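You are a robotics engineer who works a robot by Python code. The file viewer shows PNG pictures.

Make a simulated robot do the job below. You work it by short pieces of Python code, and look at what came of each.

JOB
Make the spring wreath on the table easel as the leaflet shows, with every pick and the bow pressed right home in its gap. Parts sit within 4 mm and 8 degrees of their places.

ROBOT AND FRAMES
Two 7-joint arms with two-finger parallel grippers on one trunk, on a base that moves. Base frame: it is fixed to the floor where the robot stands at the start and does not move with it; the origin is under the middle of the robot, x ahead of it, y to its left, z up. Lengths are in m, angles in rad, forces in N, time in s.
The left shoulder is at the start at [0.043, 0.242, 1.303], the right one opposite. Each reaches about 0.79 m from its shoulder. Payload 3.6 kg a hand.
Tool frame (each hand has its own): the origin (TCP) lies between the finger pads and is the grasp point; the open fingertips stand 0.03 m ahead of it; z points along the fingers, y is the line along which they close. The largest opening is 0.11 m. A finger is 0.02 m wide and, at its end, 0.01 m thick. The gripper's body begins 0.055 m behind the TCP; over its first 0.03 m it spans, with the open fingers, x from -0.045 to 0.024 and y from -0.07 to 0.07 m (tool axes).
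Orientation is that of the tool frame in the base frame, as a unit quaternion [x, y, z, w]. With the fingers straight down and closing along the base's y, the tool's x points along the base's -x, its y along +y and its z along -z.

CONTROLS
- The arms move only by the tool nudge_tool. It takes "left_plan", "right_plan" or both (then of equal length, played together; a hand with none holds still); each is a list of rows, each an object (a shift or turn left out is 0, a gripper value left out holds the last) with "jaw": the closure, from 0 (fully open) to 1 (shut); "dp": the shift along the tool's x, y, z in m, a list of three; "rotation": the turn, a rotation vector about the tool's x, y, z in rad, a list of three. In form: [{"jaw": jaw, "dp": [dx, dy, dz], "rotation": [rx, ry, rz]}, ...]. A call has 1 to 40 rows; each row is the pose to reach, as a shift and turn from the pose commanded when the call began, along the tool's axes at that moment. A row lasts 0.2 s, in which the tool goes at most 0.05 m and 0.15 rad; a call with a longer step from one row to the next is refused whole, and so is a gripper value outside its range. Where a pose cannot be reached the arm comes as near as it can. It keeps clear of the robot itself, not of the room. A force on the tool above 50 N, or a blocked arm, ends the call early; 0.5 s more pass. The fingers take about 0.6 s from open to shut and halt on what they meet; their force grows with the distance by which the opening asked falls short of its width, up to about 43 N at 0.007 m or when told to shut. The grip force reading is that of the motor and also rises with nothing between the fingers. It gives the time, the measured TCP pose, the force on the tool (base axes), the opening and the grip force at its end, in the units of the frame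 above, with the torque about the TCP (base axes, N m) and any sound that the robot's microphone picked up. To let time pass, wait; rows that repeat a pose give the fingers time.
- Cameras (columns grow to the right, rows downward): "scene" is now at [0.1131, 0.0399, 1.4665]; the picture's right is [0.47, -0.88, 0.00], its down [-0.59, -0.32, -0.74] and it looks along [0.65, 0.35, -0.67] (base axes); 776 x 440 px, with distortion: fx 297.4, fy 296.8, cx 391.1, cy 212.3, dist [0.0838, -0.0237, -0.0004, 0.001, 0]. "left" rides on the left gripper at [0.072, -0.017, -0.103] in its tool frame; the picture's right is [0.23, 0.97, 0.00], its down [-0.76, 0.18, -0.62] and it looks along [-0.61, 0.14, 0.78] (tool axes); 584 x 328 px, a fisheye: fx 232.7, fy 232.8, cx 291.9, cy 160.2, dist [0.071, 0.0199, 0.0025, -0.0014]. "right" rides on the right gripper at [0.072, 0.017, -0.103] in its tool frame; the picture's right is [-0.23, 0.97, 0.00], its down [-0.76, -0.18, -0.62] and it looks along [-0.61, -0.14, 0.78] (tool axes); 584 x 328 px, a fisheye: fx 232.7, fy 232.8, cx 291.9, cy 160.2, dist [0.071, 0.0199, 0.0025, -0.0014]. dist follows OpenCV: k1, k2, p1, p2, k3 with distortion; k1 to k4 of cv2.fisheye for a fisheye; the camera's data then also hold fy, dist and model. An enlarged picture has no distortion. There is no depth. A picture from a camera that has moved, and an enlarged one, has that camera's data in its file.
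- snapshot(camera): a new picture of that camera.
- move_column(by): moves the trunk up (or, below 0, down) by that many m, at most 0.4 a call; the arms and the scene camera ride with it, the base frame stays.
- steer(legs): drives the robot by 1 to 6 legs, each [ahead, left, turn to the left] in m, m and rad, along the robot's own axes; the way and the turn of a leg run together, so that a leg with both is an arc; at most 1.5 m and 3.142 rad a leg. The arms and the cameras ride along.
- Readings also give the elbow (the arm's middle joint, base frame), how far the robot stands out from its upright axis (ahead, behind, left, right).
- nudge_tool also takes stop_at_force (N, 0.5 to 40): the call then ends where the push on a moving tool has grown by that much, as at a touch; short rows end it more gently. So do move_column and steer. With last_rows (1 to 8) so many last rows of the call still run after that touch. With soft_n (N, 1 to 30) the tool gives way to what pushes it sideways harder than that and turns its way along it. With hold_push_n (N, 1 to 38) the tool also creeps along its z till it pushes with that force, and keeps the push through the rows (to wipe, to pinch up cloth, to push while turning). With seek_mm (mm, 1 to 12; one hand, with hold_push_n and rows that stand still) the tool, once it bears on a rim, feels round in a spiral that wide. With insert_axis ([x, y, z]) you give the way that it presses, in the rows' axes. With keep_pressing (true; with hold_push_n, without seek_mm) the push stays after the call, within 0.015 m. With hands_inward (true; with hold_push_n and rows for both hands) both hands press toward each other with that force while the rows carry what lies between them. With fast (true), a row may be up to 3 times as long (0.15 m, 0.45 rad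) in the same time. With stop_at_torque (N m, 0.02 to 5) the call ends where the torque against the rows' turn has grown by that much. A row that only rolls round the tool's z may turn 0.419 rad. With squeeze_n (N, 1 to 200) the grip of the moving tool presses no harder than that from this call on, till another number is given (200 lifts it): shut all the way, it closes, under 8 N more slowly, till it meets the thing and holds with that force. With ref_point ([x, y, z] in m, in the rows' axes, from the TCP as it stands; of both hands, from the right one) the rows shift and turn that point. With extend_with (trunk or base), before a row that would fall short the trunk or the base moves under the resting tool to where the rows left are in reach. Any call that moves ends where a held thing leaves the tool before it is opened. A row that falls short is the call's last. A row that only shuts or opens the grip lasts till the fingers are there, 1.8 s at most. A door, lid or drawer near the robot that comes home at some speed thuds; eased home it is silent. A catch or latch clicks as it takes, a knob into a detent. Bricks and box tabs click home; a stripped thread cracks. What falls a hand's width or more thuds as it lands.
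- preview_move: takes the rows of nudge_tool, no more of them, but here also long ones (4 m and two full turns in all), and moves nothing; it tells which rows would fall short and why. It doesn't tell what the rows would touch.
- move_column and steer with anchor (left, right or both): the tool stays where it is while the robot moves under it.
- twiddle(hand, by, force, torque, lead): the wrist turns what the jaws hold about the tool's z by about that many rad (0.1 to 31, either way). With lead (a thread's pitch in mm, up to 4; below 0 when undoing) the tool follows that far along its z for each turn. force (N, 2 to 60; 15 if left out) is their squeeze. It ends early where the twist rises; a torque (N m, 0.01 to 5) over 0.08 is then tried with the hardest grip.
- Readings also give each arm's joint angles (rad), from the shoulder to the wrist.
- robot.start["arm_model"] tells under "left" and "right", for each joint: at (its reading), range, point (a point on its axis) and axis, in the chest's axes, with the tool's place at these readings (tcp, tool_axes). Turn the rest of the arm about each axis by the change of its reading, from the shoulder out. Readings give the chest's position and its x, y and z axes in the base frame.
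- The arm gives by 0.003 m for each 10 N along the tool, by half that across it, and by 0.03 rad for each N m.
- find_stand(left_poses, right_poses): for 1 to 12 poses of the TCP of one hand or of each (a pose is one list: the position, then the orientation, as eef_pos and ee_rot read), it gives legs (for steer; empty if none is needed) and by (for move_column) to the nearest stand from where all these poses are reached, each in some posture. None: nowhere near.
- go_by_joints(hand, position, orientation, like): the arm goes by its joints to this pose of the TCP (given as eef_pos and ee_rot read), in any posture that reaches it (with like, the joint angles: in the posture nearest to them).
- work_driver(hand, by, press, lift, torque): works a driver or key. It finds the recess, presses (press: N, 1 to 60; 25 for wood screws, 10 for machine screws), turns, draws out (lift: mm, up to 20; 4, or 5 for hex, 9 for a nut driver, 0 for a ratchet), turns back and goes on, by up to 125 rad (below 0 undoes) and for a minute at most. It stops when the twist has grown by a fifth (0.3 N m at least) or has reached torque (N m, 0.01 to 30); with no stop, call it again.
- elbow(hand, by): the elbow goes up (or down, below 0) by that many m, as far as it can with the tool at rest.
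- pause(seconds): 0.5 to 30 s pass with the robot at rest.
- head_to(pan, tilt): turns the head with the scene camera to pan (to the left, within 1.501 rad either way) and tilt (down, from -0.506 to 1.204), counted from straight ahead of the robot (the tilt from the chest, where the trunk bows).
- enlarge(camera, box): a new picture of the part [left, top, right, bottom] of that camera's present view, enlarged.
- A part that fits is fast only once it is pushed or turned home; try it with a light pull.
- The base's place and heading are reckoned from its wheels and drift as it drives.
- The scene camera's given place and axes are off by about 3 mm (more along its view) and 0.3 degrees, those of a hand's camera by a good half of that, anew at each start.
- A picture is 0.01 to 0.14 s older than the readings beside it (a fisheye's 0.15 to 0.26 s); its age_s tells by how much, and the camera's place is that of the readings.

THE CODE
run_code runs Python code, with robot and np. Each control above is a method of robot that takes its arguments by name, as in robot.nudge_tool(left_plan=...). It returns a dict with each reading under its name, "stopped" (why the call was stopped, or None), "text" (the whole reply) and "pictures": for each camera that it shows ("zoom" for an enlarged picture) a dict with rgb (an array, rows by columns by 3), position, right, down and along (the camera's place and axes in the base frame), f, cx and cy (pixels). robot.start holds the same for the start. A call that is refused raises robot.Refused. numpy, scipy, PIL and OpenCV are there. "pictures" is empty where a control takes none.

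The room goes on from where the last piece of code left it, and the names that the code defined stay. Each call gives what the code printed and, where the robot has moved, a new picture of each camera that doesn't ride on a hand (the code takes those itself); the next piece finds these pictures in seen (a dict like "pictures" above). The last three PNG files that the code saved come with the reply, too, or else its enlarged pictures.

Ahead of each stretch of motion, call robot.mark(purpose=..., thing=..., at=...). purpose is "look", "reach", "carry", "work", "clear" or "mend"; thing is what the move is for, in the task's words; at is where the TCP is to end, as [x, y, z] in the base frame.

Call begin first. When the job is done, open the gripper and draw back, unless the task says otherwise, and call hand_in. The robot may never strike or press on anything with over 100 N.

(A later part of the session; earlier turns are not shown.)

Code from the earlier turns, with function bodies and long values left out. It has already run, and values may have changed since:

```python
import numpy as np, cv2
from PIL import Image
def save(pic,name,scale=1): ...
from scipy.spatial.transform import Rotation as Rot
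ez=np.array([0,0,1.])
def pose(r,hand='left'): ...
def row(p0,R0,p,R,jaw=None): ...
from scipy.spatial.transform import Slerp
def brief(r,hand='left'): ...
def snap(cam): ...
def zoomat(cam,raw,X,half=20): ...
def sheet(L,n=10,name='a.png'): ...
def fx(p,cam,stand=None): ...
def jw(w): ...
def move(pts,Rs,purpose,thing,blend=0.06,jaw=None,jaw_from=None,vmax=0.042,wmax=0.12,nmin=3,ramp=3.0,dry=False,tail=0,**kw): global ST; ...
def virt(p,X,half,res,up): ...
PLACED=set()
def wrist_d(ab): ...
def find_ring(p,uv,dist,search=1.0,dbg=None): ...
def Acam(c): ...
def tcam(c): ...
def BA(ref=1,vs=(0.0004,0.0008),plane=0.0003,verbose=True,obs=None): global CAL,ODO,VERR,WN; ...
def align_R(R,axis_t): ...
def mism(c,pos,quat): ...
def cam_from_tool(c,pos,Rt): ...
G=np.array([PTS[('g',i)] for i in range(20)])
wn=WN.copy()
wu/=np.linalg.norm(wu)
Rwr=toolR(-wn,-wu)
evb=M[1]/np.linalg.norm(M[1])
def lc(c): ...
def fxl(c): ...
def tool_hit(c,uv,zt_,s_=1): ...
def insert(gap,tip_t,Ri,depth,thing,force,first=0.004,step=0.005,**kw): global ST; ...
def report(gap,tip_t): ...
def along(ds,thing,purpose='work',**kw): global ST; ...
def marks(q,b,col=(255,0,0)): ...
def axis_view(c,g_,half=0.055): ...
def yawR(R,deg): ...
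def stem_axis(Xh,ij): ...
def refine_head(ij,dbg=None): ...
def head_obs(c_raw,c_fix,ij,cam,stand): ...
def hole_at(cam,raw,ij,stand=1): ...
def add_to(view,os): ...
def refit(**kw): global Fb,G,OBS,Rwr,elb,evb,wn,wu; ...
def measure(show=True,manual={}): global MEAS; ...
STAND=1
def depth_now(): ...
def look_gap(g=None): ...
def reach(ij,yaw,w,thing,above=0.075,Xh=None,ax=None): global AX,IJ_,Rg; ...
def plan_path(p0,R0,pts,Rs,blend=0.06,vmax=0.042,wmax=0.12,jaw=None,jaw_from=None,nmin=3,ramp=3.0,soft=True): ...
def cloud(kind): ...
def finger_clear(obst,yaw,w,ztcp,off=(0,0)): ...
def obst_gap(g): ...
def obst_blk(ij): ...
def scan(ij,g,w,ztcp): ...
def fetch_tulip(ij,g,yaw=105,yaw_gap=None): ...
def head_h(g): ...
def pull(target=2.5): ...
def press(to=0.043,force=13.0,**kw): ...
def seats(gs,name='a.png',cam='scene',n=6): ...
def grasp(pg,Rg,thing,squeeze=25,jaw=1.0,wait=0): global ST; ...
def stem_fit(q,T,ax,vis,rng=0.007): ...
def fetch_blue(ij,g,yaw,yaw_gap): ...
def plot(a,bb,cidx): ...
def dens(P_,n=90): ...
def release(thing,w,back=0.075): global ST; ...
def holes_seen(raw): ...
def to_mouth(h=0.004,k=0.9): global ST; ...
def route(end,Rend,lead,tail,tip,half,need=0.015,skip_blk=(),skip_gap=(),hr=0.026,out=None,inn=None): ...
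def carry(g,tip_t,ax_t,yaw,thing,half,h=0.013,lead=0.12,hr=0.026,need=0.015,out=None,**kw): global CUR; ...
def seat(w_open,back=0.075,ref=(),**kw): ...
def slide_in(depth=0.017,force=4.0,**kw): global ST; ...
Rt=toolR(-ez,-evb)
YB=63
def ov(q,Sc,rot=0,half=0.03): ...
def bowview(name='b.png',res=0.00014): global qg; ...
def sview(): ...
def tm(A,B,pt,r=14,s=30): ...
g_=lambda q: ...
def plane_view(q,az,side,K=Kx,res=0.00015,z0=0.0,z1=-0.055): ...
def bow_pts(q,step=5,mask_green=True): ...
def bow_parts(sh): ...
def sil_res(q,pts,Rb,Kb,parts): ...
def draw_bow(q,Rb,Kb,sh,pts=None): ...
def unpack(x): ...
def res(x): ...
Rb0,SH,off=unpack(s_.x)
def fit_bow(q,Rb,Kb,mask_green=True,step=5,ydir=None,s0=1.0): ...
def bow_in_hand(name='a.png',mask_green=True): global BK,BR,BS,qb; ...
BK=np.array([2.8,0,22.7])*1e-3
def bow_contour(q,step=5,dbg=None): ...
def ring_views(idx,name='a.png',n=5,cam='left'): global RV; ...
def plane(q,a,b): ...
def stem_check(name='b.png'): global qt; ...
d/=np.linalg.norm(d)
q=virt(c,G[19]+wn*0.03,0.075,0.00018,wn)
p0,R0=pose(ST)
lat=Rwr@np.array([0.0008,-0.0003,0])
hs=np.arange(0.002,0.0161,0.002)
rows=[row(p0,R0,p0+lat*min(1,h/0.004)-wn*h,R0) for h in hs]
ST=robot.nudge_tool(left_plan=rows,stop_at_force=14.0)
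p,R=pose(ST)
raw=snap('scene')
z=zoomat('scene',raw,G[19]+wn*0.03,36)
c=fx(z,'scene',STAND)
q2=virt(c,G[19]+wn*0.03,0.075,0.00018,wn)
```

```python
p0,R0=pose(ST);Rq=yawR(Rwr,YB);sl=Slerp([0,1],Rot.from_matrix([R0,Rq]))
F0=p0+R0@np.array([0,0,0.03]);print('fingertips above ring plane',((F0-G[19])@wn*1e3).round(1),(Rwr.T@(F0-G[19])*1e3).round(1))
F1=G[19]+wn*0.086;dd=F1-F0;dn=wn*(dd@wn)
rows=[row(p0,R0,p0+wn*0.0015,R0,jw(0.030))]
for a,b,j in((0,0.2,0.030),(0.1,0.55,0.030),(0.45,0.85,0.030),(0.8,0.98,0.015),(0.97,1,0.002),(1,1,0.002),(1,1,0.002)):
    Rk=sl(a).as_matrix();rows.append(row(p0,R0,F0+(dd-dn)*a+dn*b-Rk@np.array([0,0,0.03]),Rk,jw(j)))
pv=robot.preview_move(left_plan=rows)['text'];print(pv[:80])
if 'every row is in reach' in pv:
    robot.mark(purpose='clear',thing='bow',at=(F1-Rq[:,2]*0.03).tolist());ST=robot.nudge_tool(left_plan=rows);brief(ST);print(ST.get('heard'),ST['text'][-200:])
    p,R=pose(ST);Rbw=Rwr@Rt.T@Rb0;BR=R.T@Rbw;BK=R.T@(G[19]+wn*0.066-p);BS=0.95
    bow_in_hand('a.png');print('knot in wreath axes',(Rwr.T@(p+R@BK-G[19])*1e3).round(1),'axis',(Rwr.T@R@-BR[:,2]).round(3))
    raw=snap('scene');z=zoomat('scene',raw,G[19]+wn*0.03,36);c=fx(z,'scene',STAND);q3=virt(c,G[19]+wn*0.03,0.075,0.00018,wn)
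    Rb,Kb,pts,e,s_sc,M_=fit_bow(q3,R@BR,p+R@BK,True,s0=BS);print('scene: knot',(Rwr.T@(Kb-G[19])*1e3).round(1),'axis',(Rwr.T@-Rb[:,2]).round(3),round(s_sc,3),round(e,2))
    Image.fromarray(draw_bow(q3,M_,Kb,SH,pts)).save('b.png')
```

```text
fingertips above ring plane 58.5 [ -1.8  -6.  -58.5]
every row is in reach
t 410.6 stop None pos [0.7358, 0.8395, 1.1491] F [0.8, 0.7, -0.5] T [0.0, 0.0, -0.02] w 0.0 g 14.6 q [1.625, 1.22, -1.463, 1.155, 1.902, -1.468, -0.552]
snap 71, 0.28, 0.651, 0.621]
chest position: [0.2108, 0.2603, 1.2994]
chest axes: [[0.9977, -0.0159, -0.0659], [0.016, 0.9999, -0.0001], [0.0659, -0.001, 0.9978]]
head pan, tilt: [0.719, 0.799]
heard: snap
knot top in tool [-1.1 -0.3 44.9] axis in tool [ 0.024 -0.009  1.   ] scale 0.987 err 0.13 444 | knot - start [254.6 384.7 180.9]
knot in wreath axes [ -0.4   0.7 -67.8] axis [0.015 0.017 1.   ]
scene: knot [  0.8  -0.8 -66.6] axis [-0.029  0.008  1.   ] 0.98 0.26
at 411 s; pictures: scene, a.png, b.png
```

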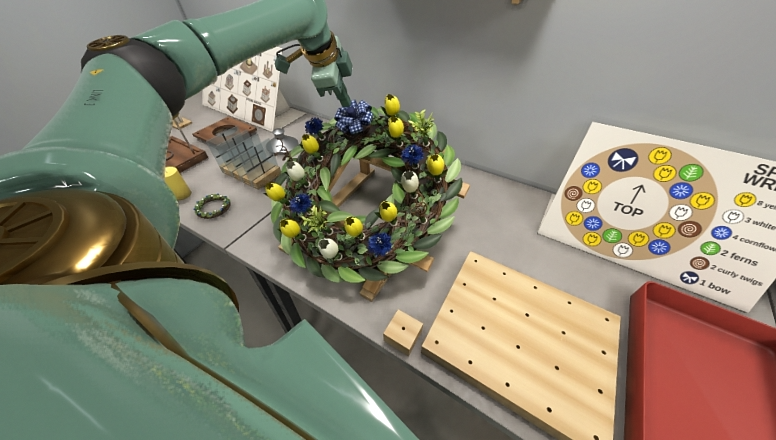

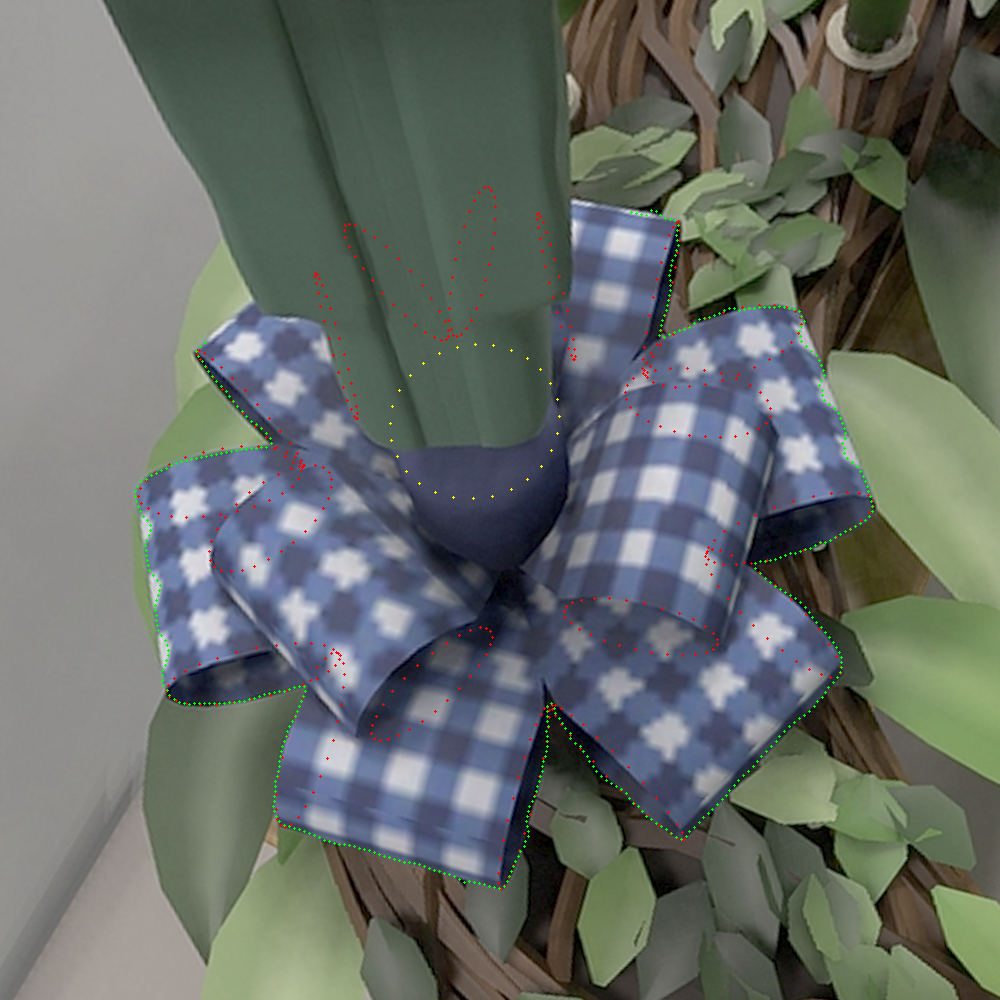

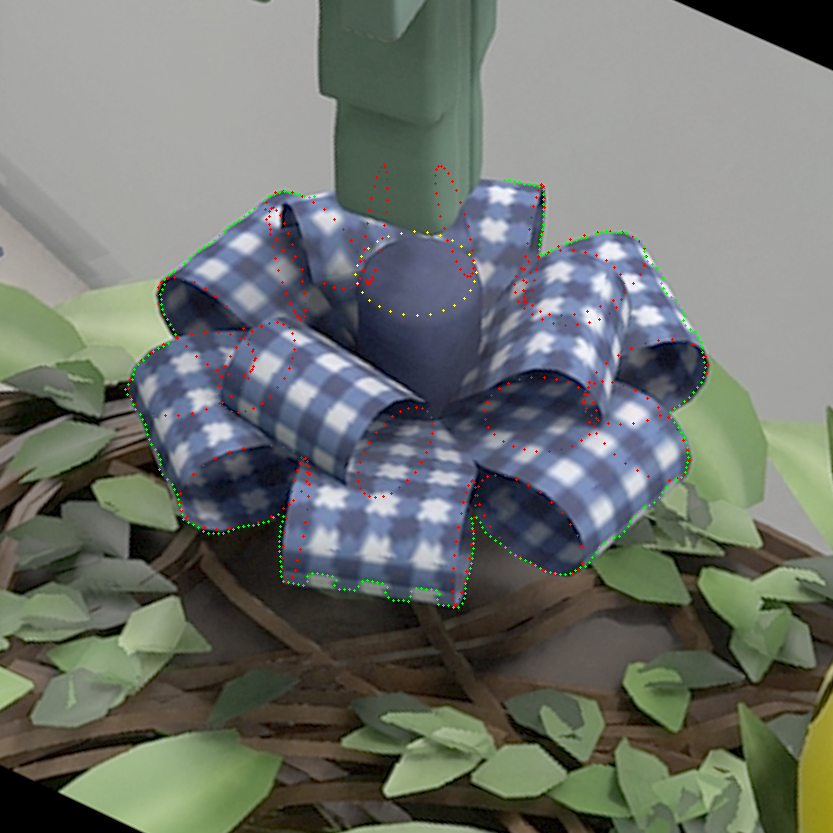

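```python
p0,R0=pose(ST);kt=BK.copy();print('bow yaw vs stand deg',np.degrees(Rot.from_matrix((R0@BR).T@Rbw).as_rotvec()).round(1))
lat=R0@np.array([kt[0],kt[1],0])
hs=np.r_[0.004,0.008,0.012,np.arange(0.015,0.0301,0.003)]
rows=[row(p0,R0,p0+lat*min(1,h/0.008)-wn*h,R0) for h in hs]
robot.mark(purpose='work',thing='bow',at=(p0+lat-wn*0.018).tolist());ST=robot.nudge_tool(left_plan=rows,stop_at_force=14.0);brief(ST);print(ST.get('heard'))
p,R=pose(ST);print('fingertips in wreath axes',(Rwr.T@(p+R[:,2]*0.03-G[19])*1e3).round(1),'F',(Rwr.T@np.array(ST['left_ft_force'])).round(1))
raw=snap('scene');z=zoomat('scene',raw,G[19]+wn*0.03,36);c=fx(z,'scene',STAND);q4=virt(c,G[19]+wn*0.03,0.075,0.00018,wn);Image.fromarray(g_(q4)).save('b.png')
for pt in((375,545),(600,480),(200,440),(660,590)): print(tm(q3,q4,pt,25,40))
```

```text
bow yaw vs stand deg [ -0.9  -0.9 -11. ]
t 413.0 stop stopped in row 9 (left hand): the force on the tool changed by as much as was asked; the commanded pose now lies on the row's line, as far along as the tool got pos [0.7426, 0.8395, 1.1336] F [-2.5, -0.6, 5.2] T [-0.01, 0.05, -0.01] w 0.0 g 14.3 q [1.583, 1.19, -1.457, 1.107, 1.887, -1.417, -0.586]
None
fingertips in wreath axes [  0.    0.6 -65.8] F [ 0.2 -0.2 -5.8]
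(4, 1, 1.0)
(4, 2, 1.0)
(4, 0, 1.0)
(-1, 0, 0.99)
at 413 s; pictures: scene, b.png
```

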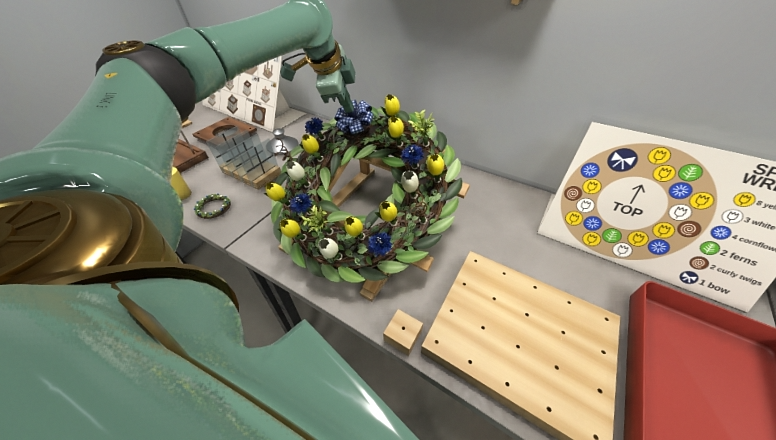

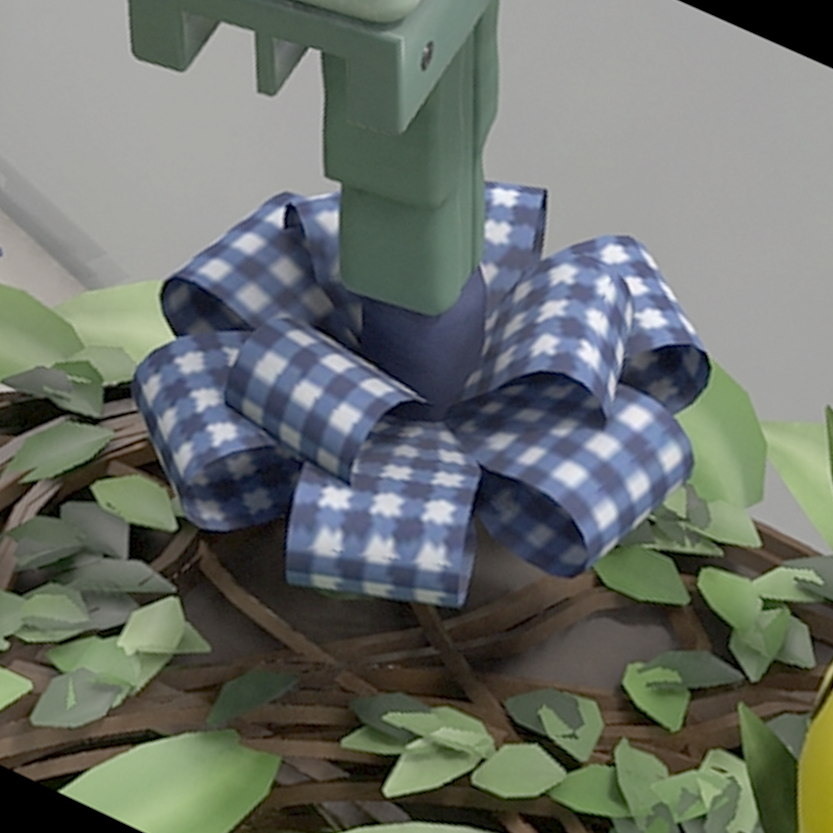

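```python
PLACED.add(19);EXTRA=[]
p0,R0=pose(ST);a=p0+wn*0.06;end=p0+wn*0.11-evb*0.13+ez*0.02
print(end,wrist_d([(end,R0)]))
move([a,end],[R0,R0],'clear','bow',blend=0.045,jaw=0.0,jaw_from=0.45)
print(ST.get('heard'))
rl=snap('left');save(rl,'a.png',2)
raw=snap('scene');z=zoomat('scene',raw,G.mean(0)+wn*0.03,115);save(z,'b.png',2)
z=robot.enlarge(camera='scene',box=[535,115,776,320])['pictures']['zoom'];save(z,'c.png',1)
```

```text
[0.5703 0.8108 1.2541] (np.float64(0.415), np.float64(0.415))
t 415.5 stop None pos [0.5724, 0.8108, 1.251] F [-0.3, -0.5, 0.4] T [0.01, 0.01, 0.01] w 0.11 g 0.1 q [1.766, 1.681, -1.272, 1.817, 2.162, -1.934, -0.166]
   off mm [ 2.1 -0.  -3.1] mrad [-2.9  1.7 -3.3] 10 rows
None
at 415 s; pictures: scene, a.png, b.png, c.png
```

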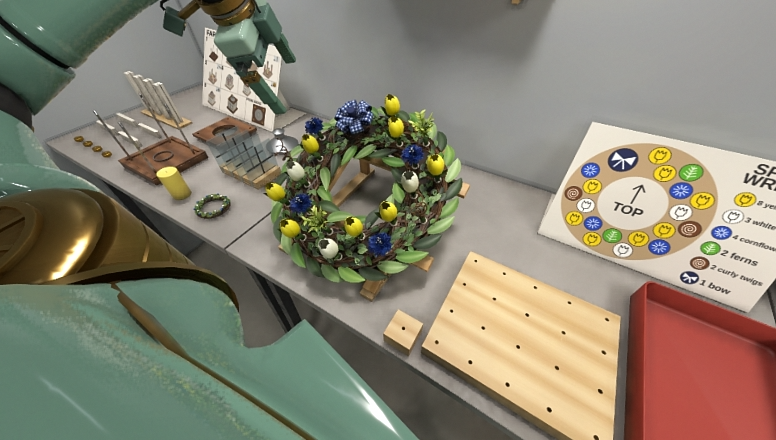

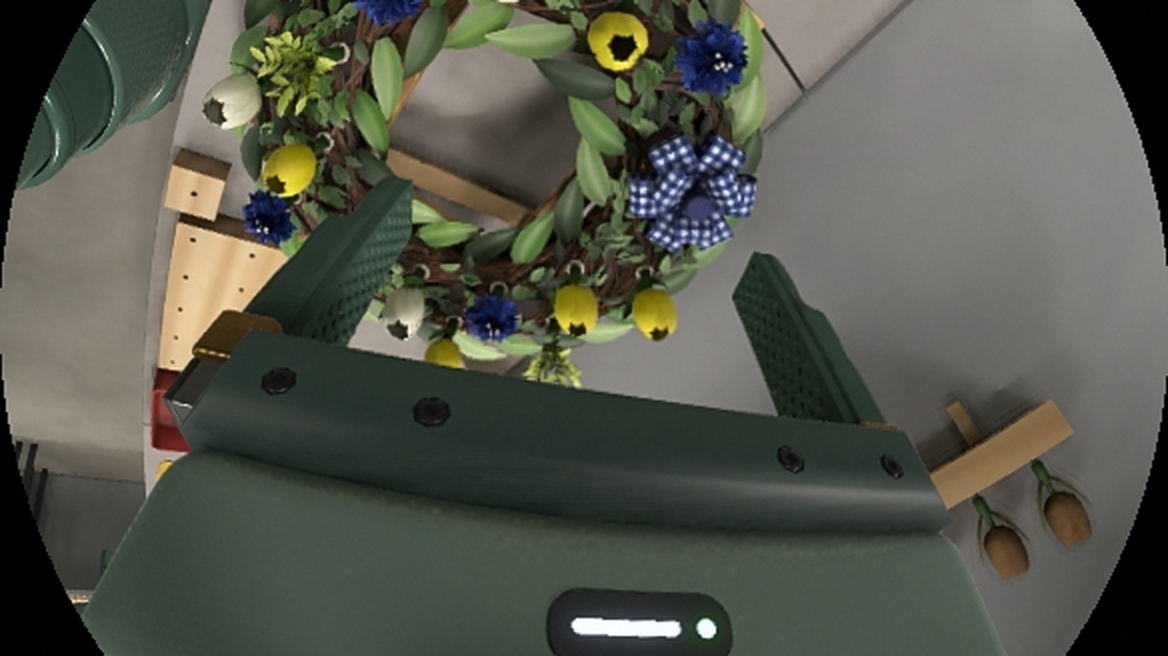

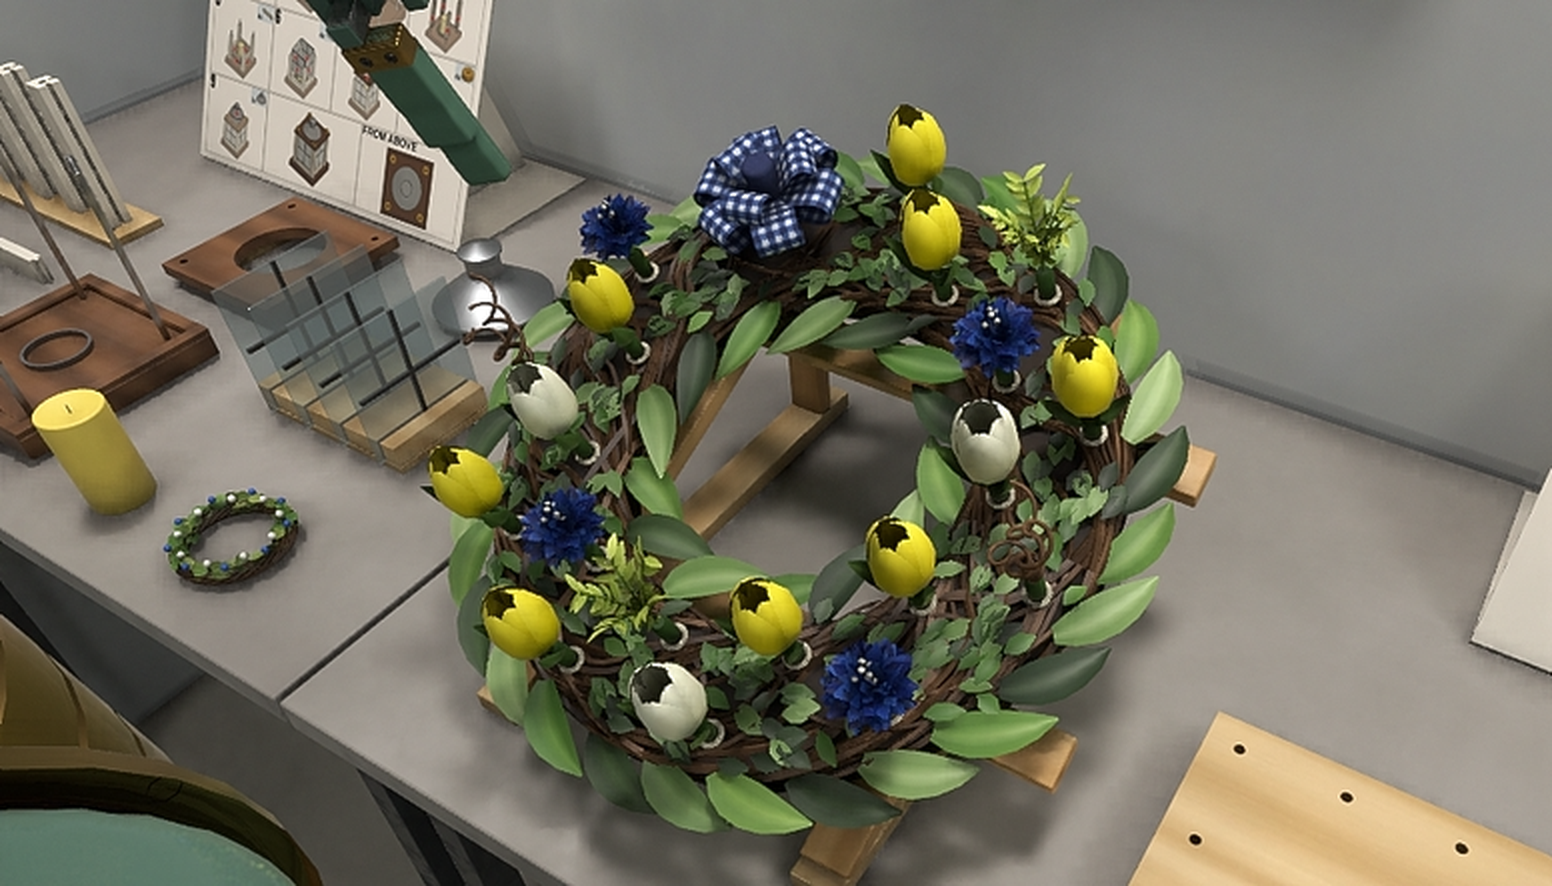

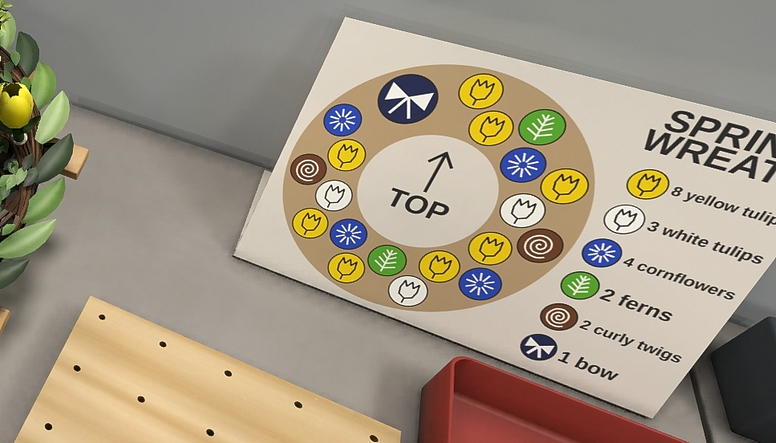

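```python
seats(list(range(19)),'a.png','scene',7)
p,R=pose(ST);Rb1=Rwr@Rt.T@Rb0@Rot.from_euler('z',11,degrees=True).as_matrix();K1=G[19]+wn*0.066;L=[]
for cam in('left','scene'):
    z=zoomat(cam,snap(cam),G[19]+wn*0.04,60 if cam=='left' else 36);c=fx(lc(z) if cam=='left' else z,cam,STAND);q=virt(c,G[19]+wn*0.04,0.075,0.0002,wu if cam=='left' else wn)
    Rb,Kb,pts,e,s_sc,M_=fit_bow(q,Rb1,K1,False);print(cam,'knot',(Rwr.T@(Kb-G[19])*1e3).round(1),'lean deg',np.degrees(Rwr.T@-Rb[:,2])[:2].round(1),'scale',round(s_sc,3),'err',round(e,2))
    L.append(draw_bow(q,M_,Kb,SH))
sheet(L,2,'b.png')
raw=snap('scene');L=[cv2.resize(axis_view(fx(zoomat('scene',raw,G[g]+wn*0.04,32),'scene',STAND),g),(280,280),interpolation=cv2.INTER_AREA) for g in range(20)];sheet(L,7,'c.png')
```

```text
left knot [ -1.2  -0.3 -67.5] lean deg [0.6 0.9] scale 0.996 err 0.2
scene knot [ -1.4   0.  -64.6] lean deg [-0.2  0.9] scale 0.996 err 0.23
at 415 s; pictures: b.png, c.png
```

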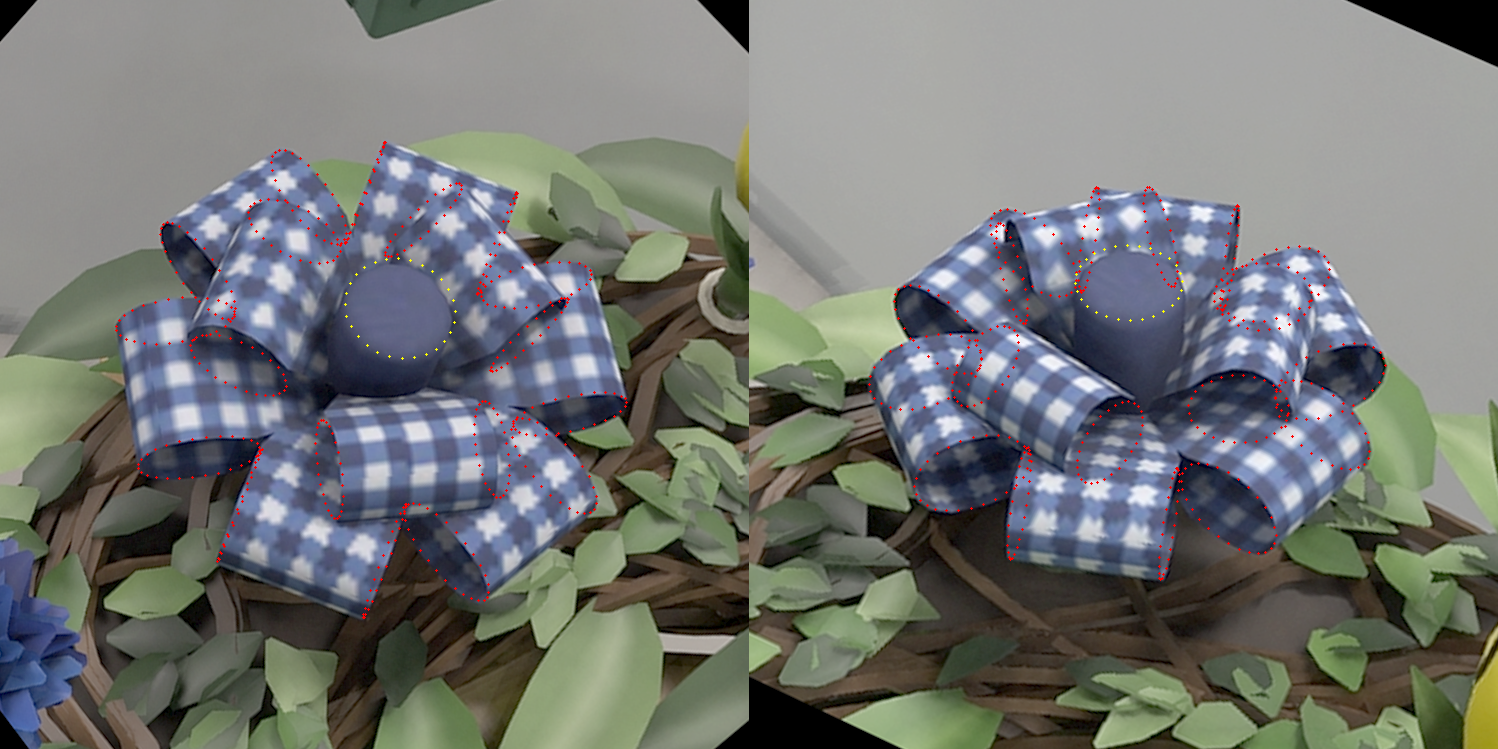

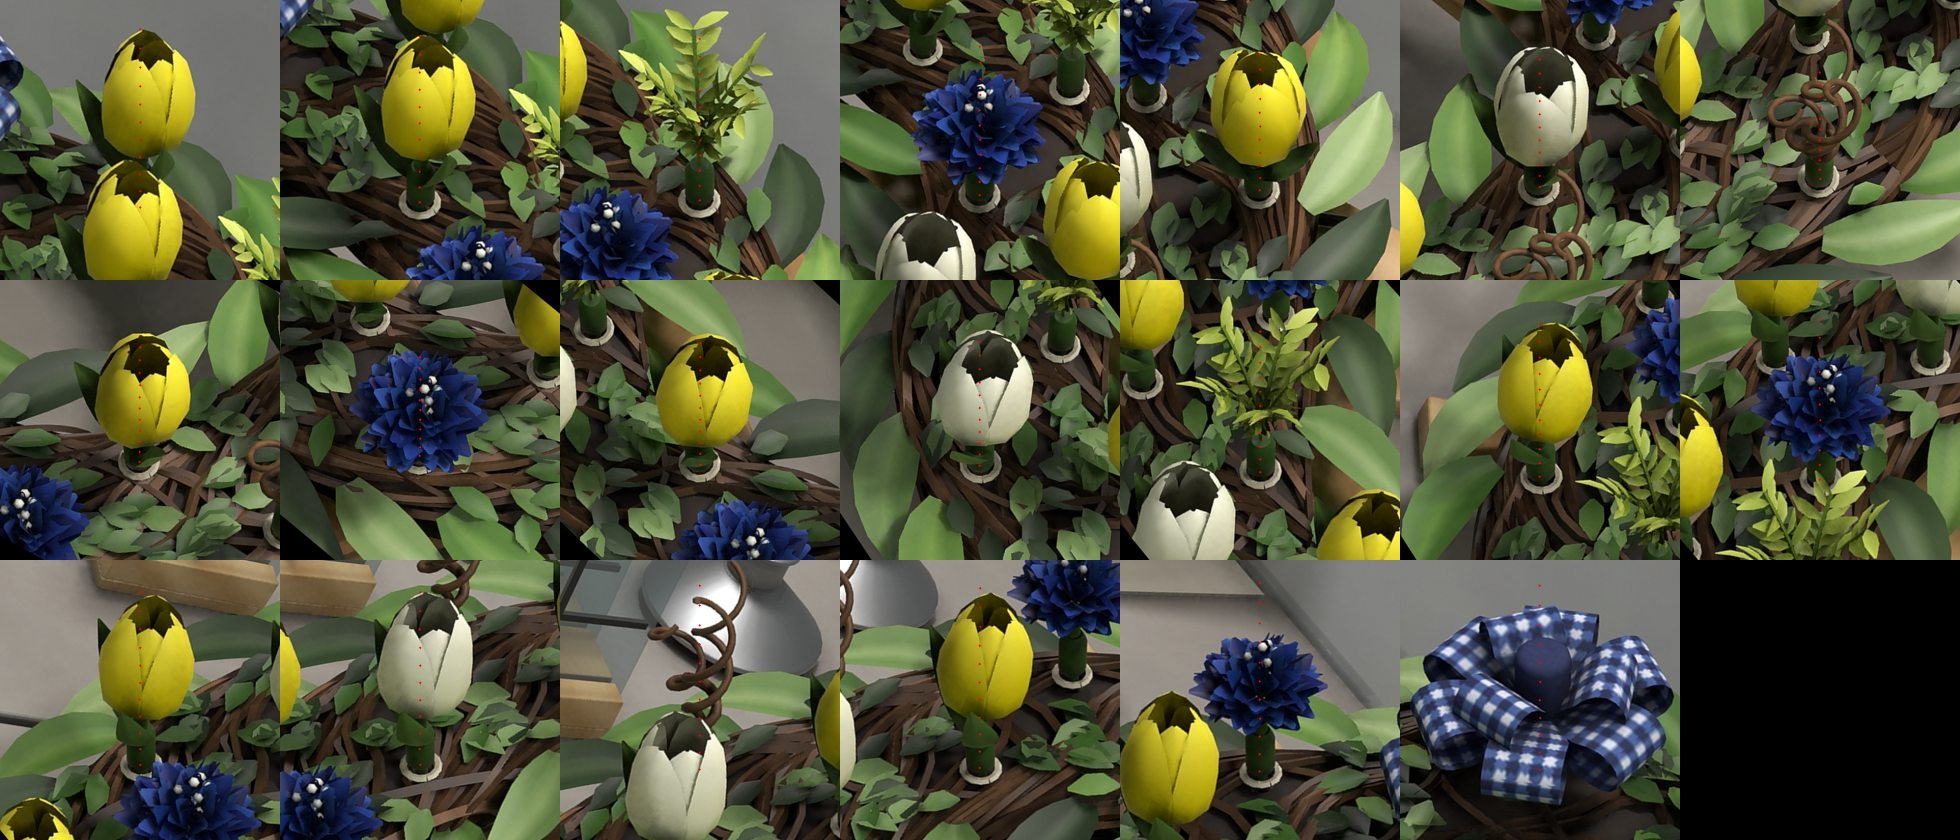

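```python
seats(list(range(19)),'a.png','scene',5)
seats([0,1,3,5,8,9,10,11,13,16,17,18],'b.png','left',5)
```

```text
at 415 s; pictures: a.png, b.png
```

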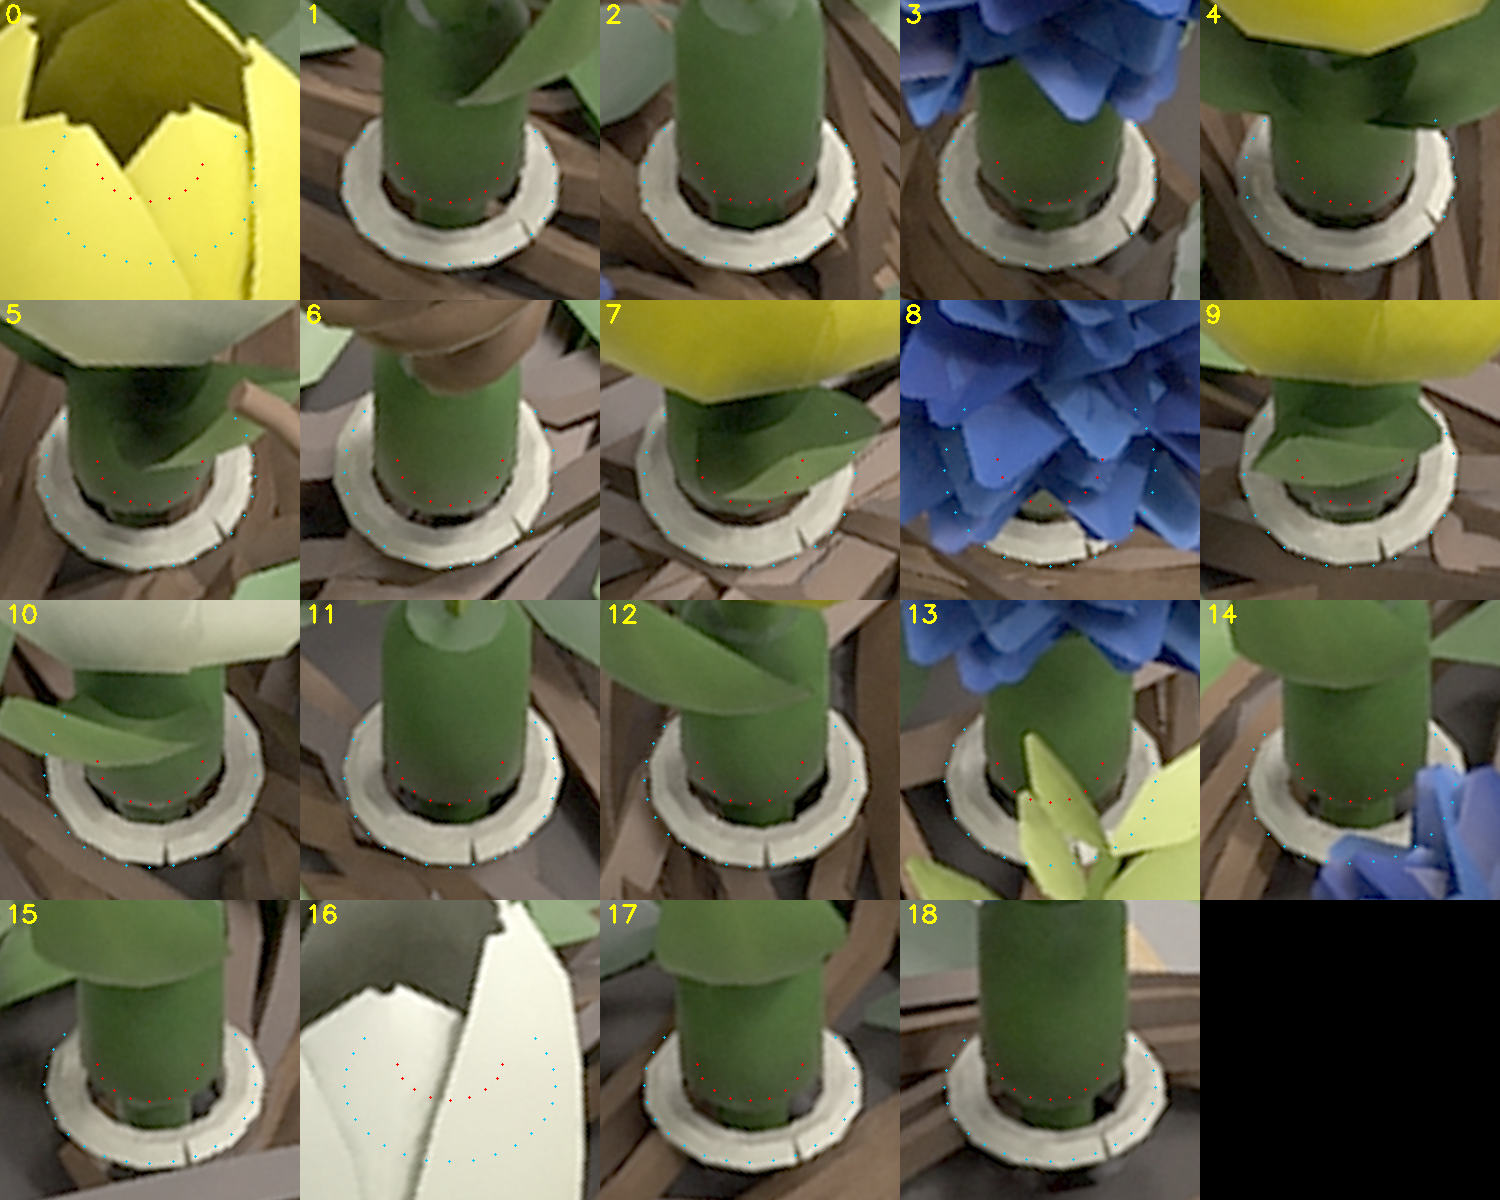

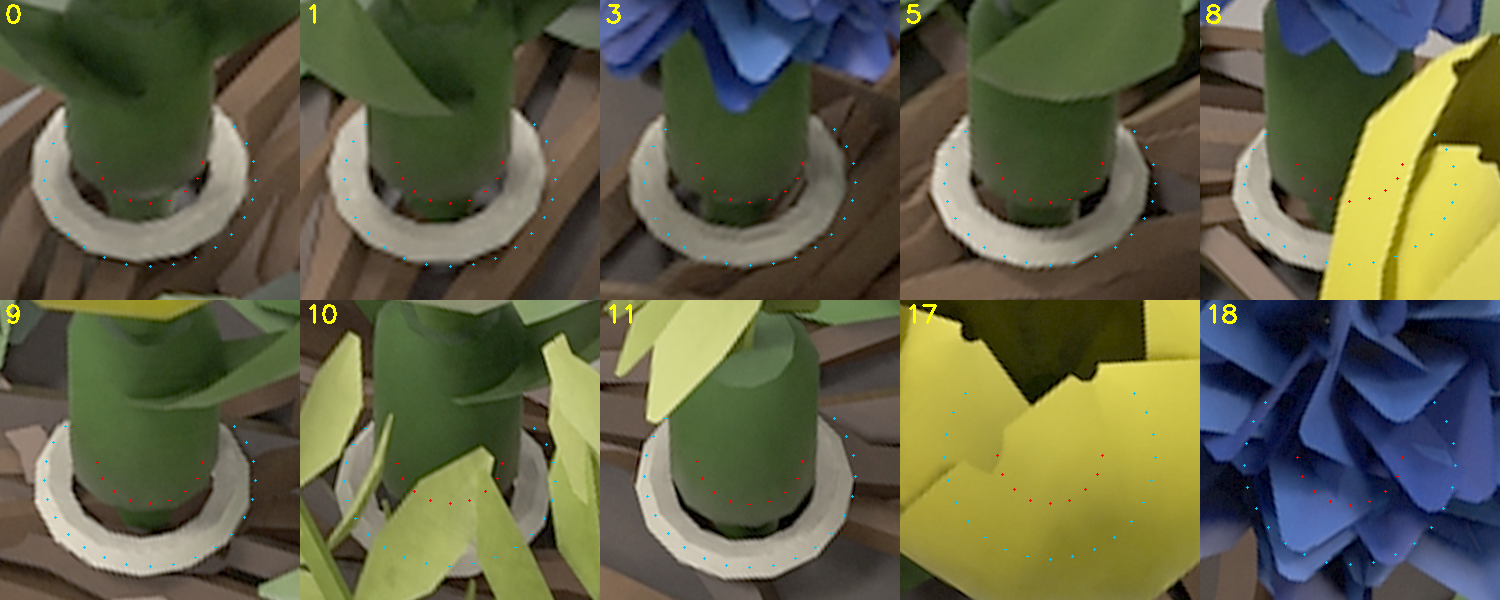

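Request:
hand_in()

```text
Handed in.
```

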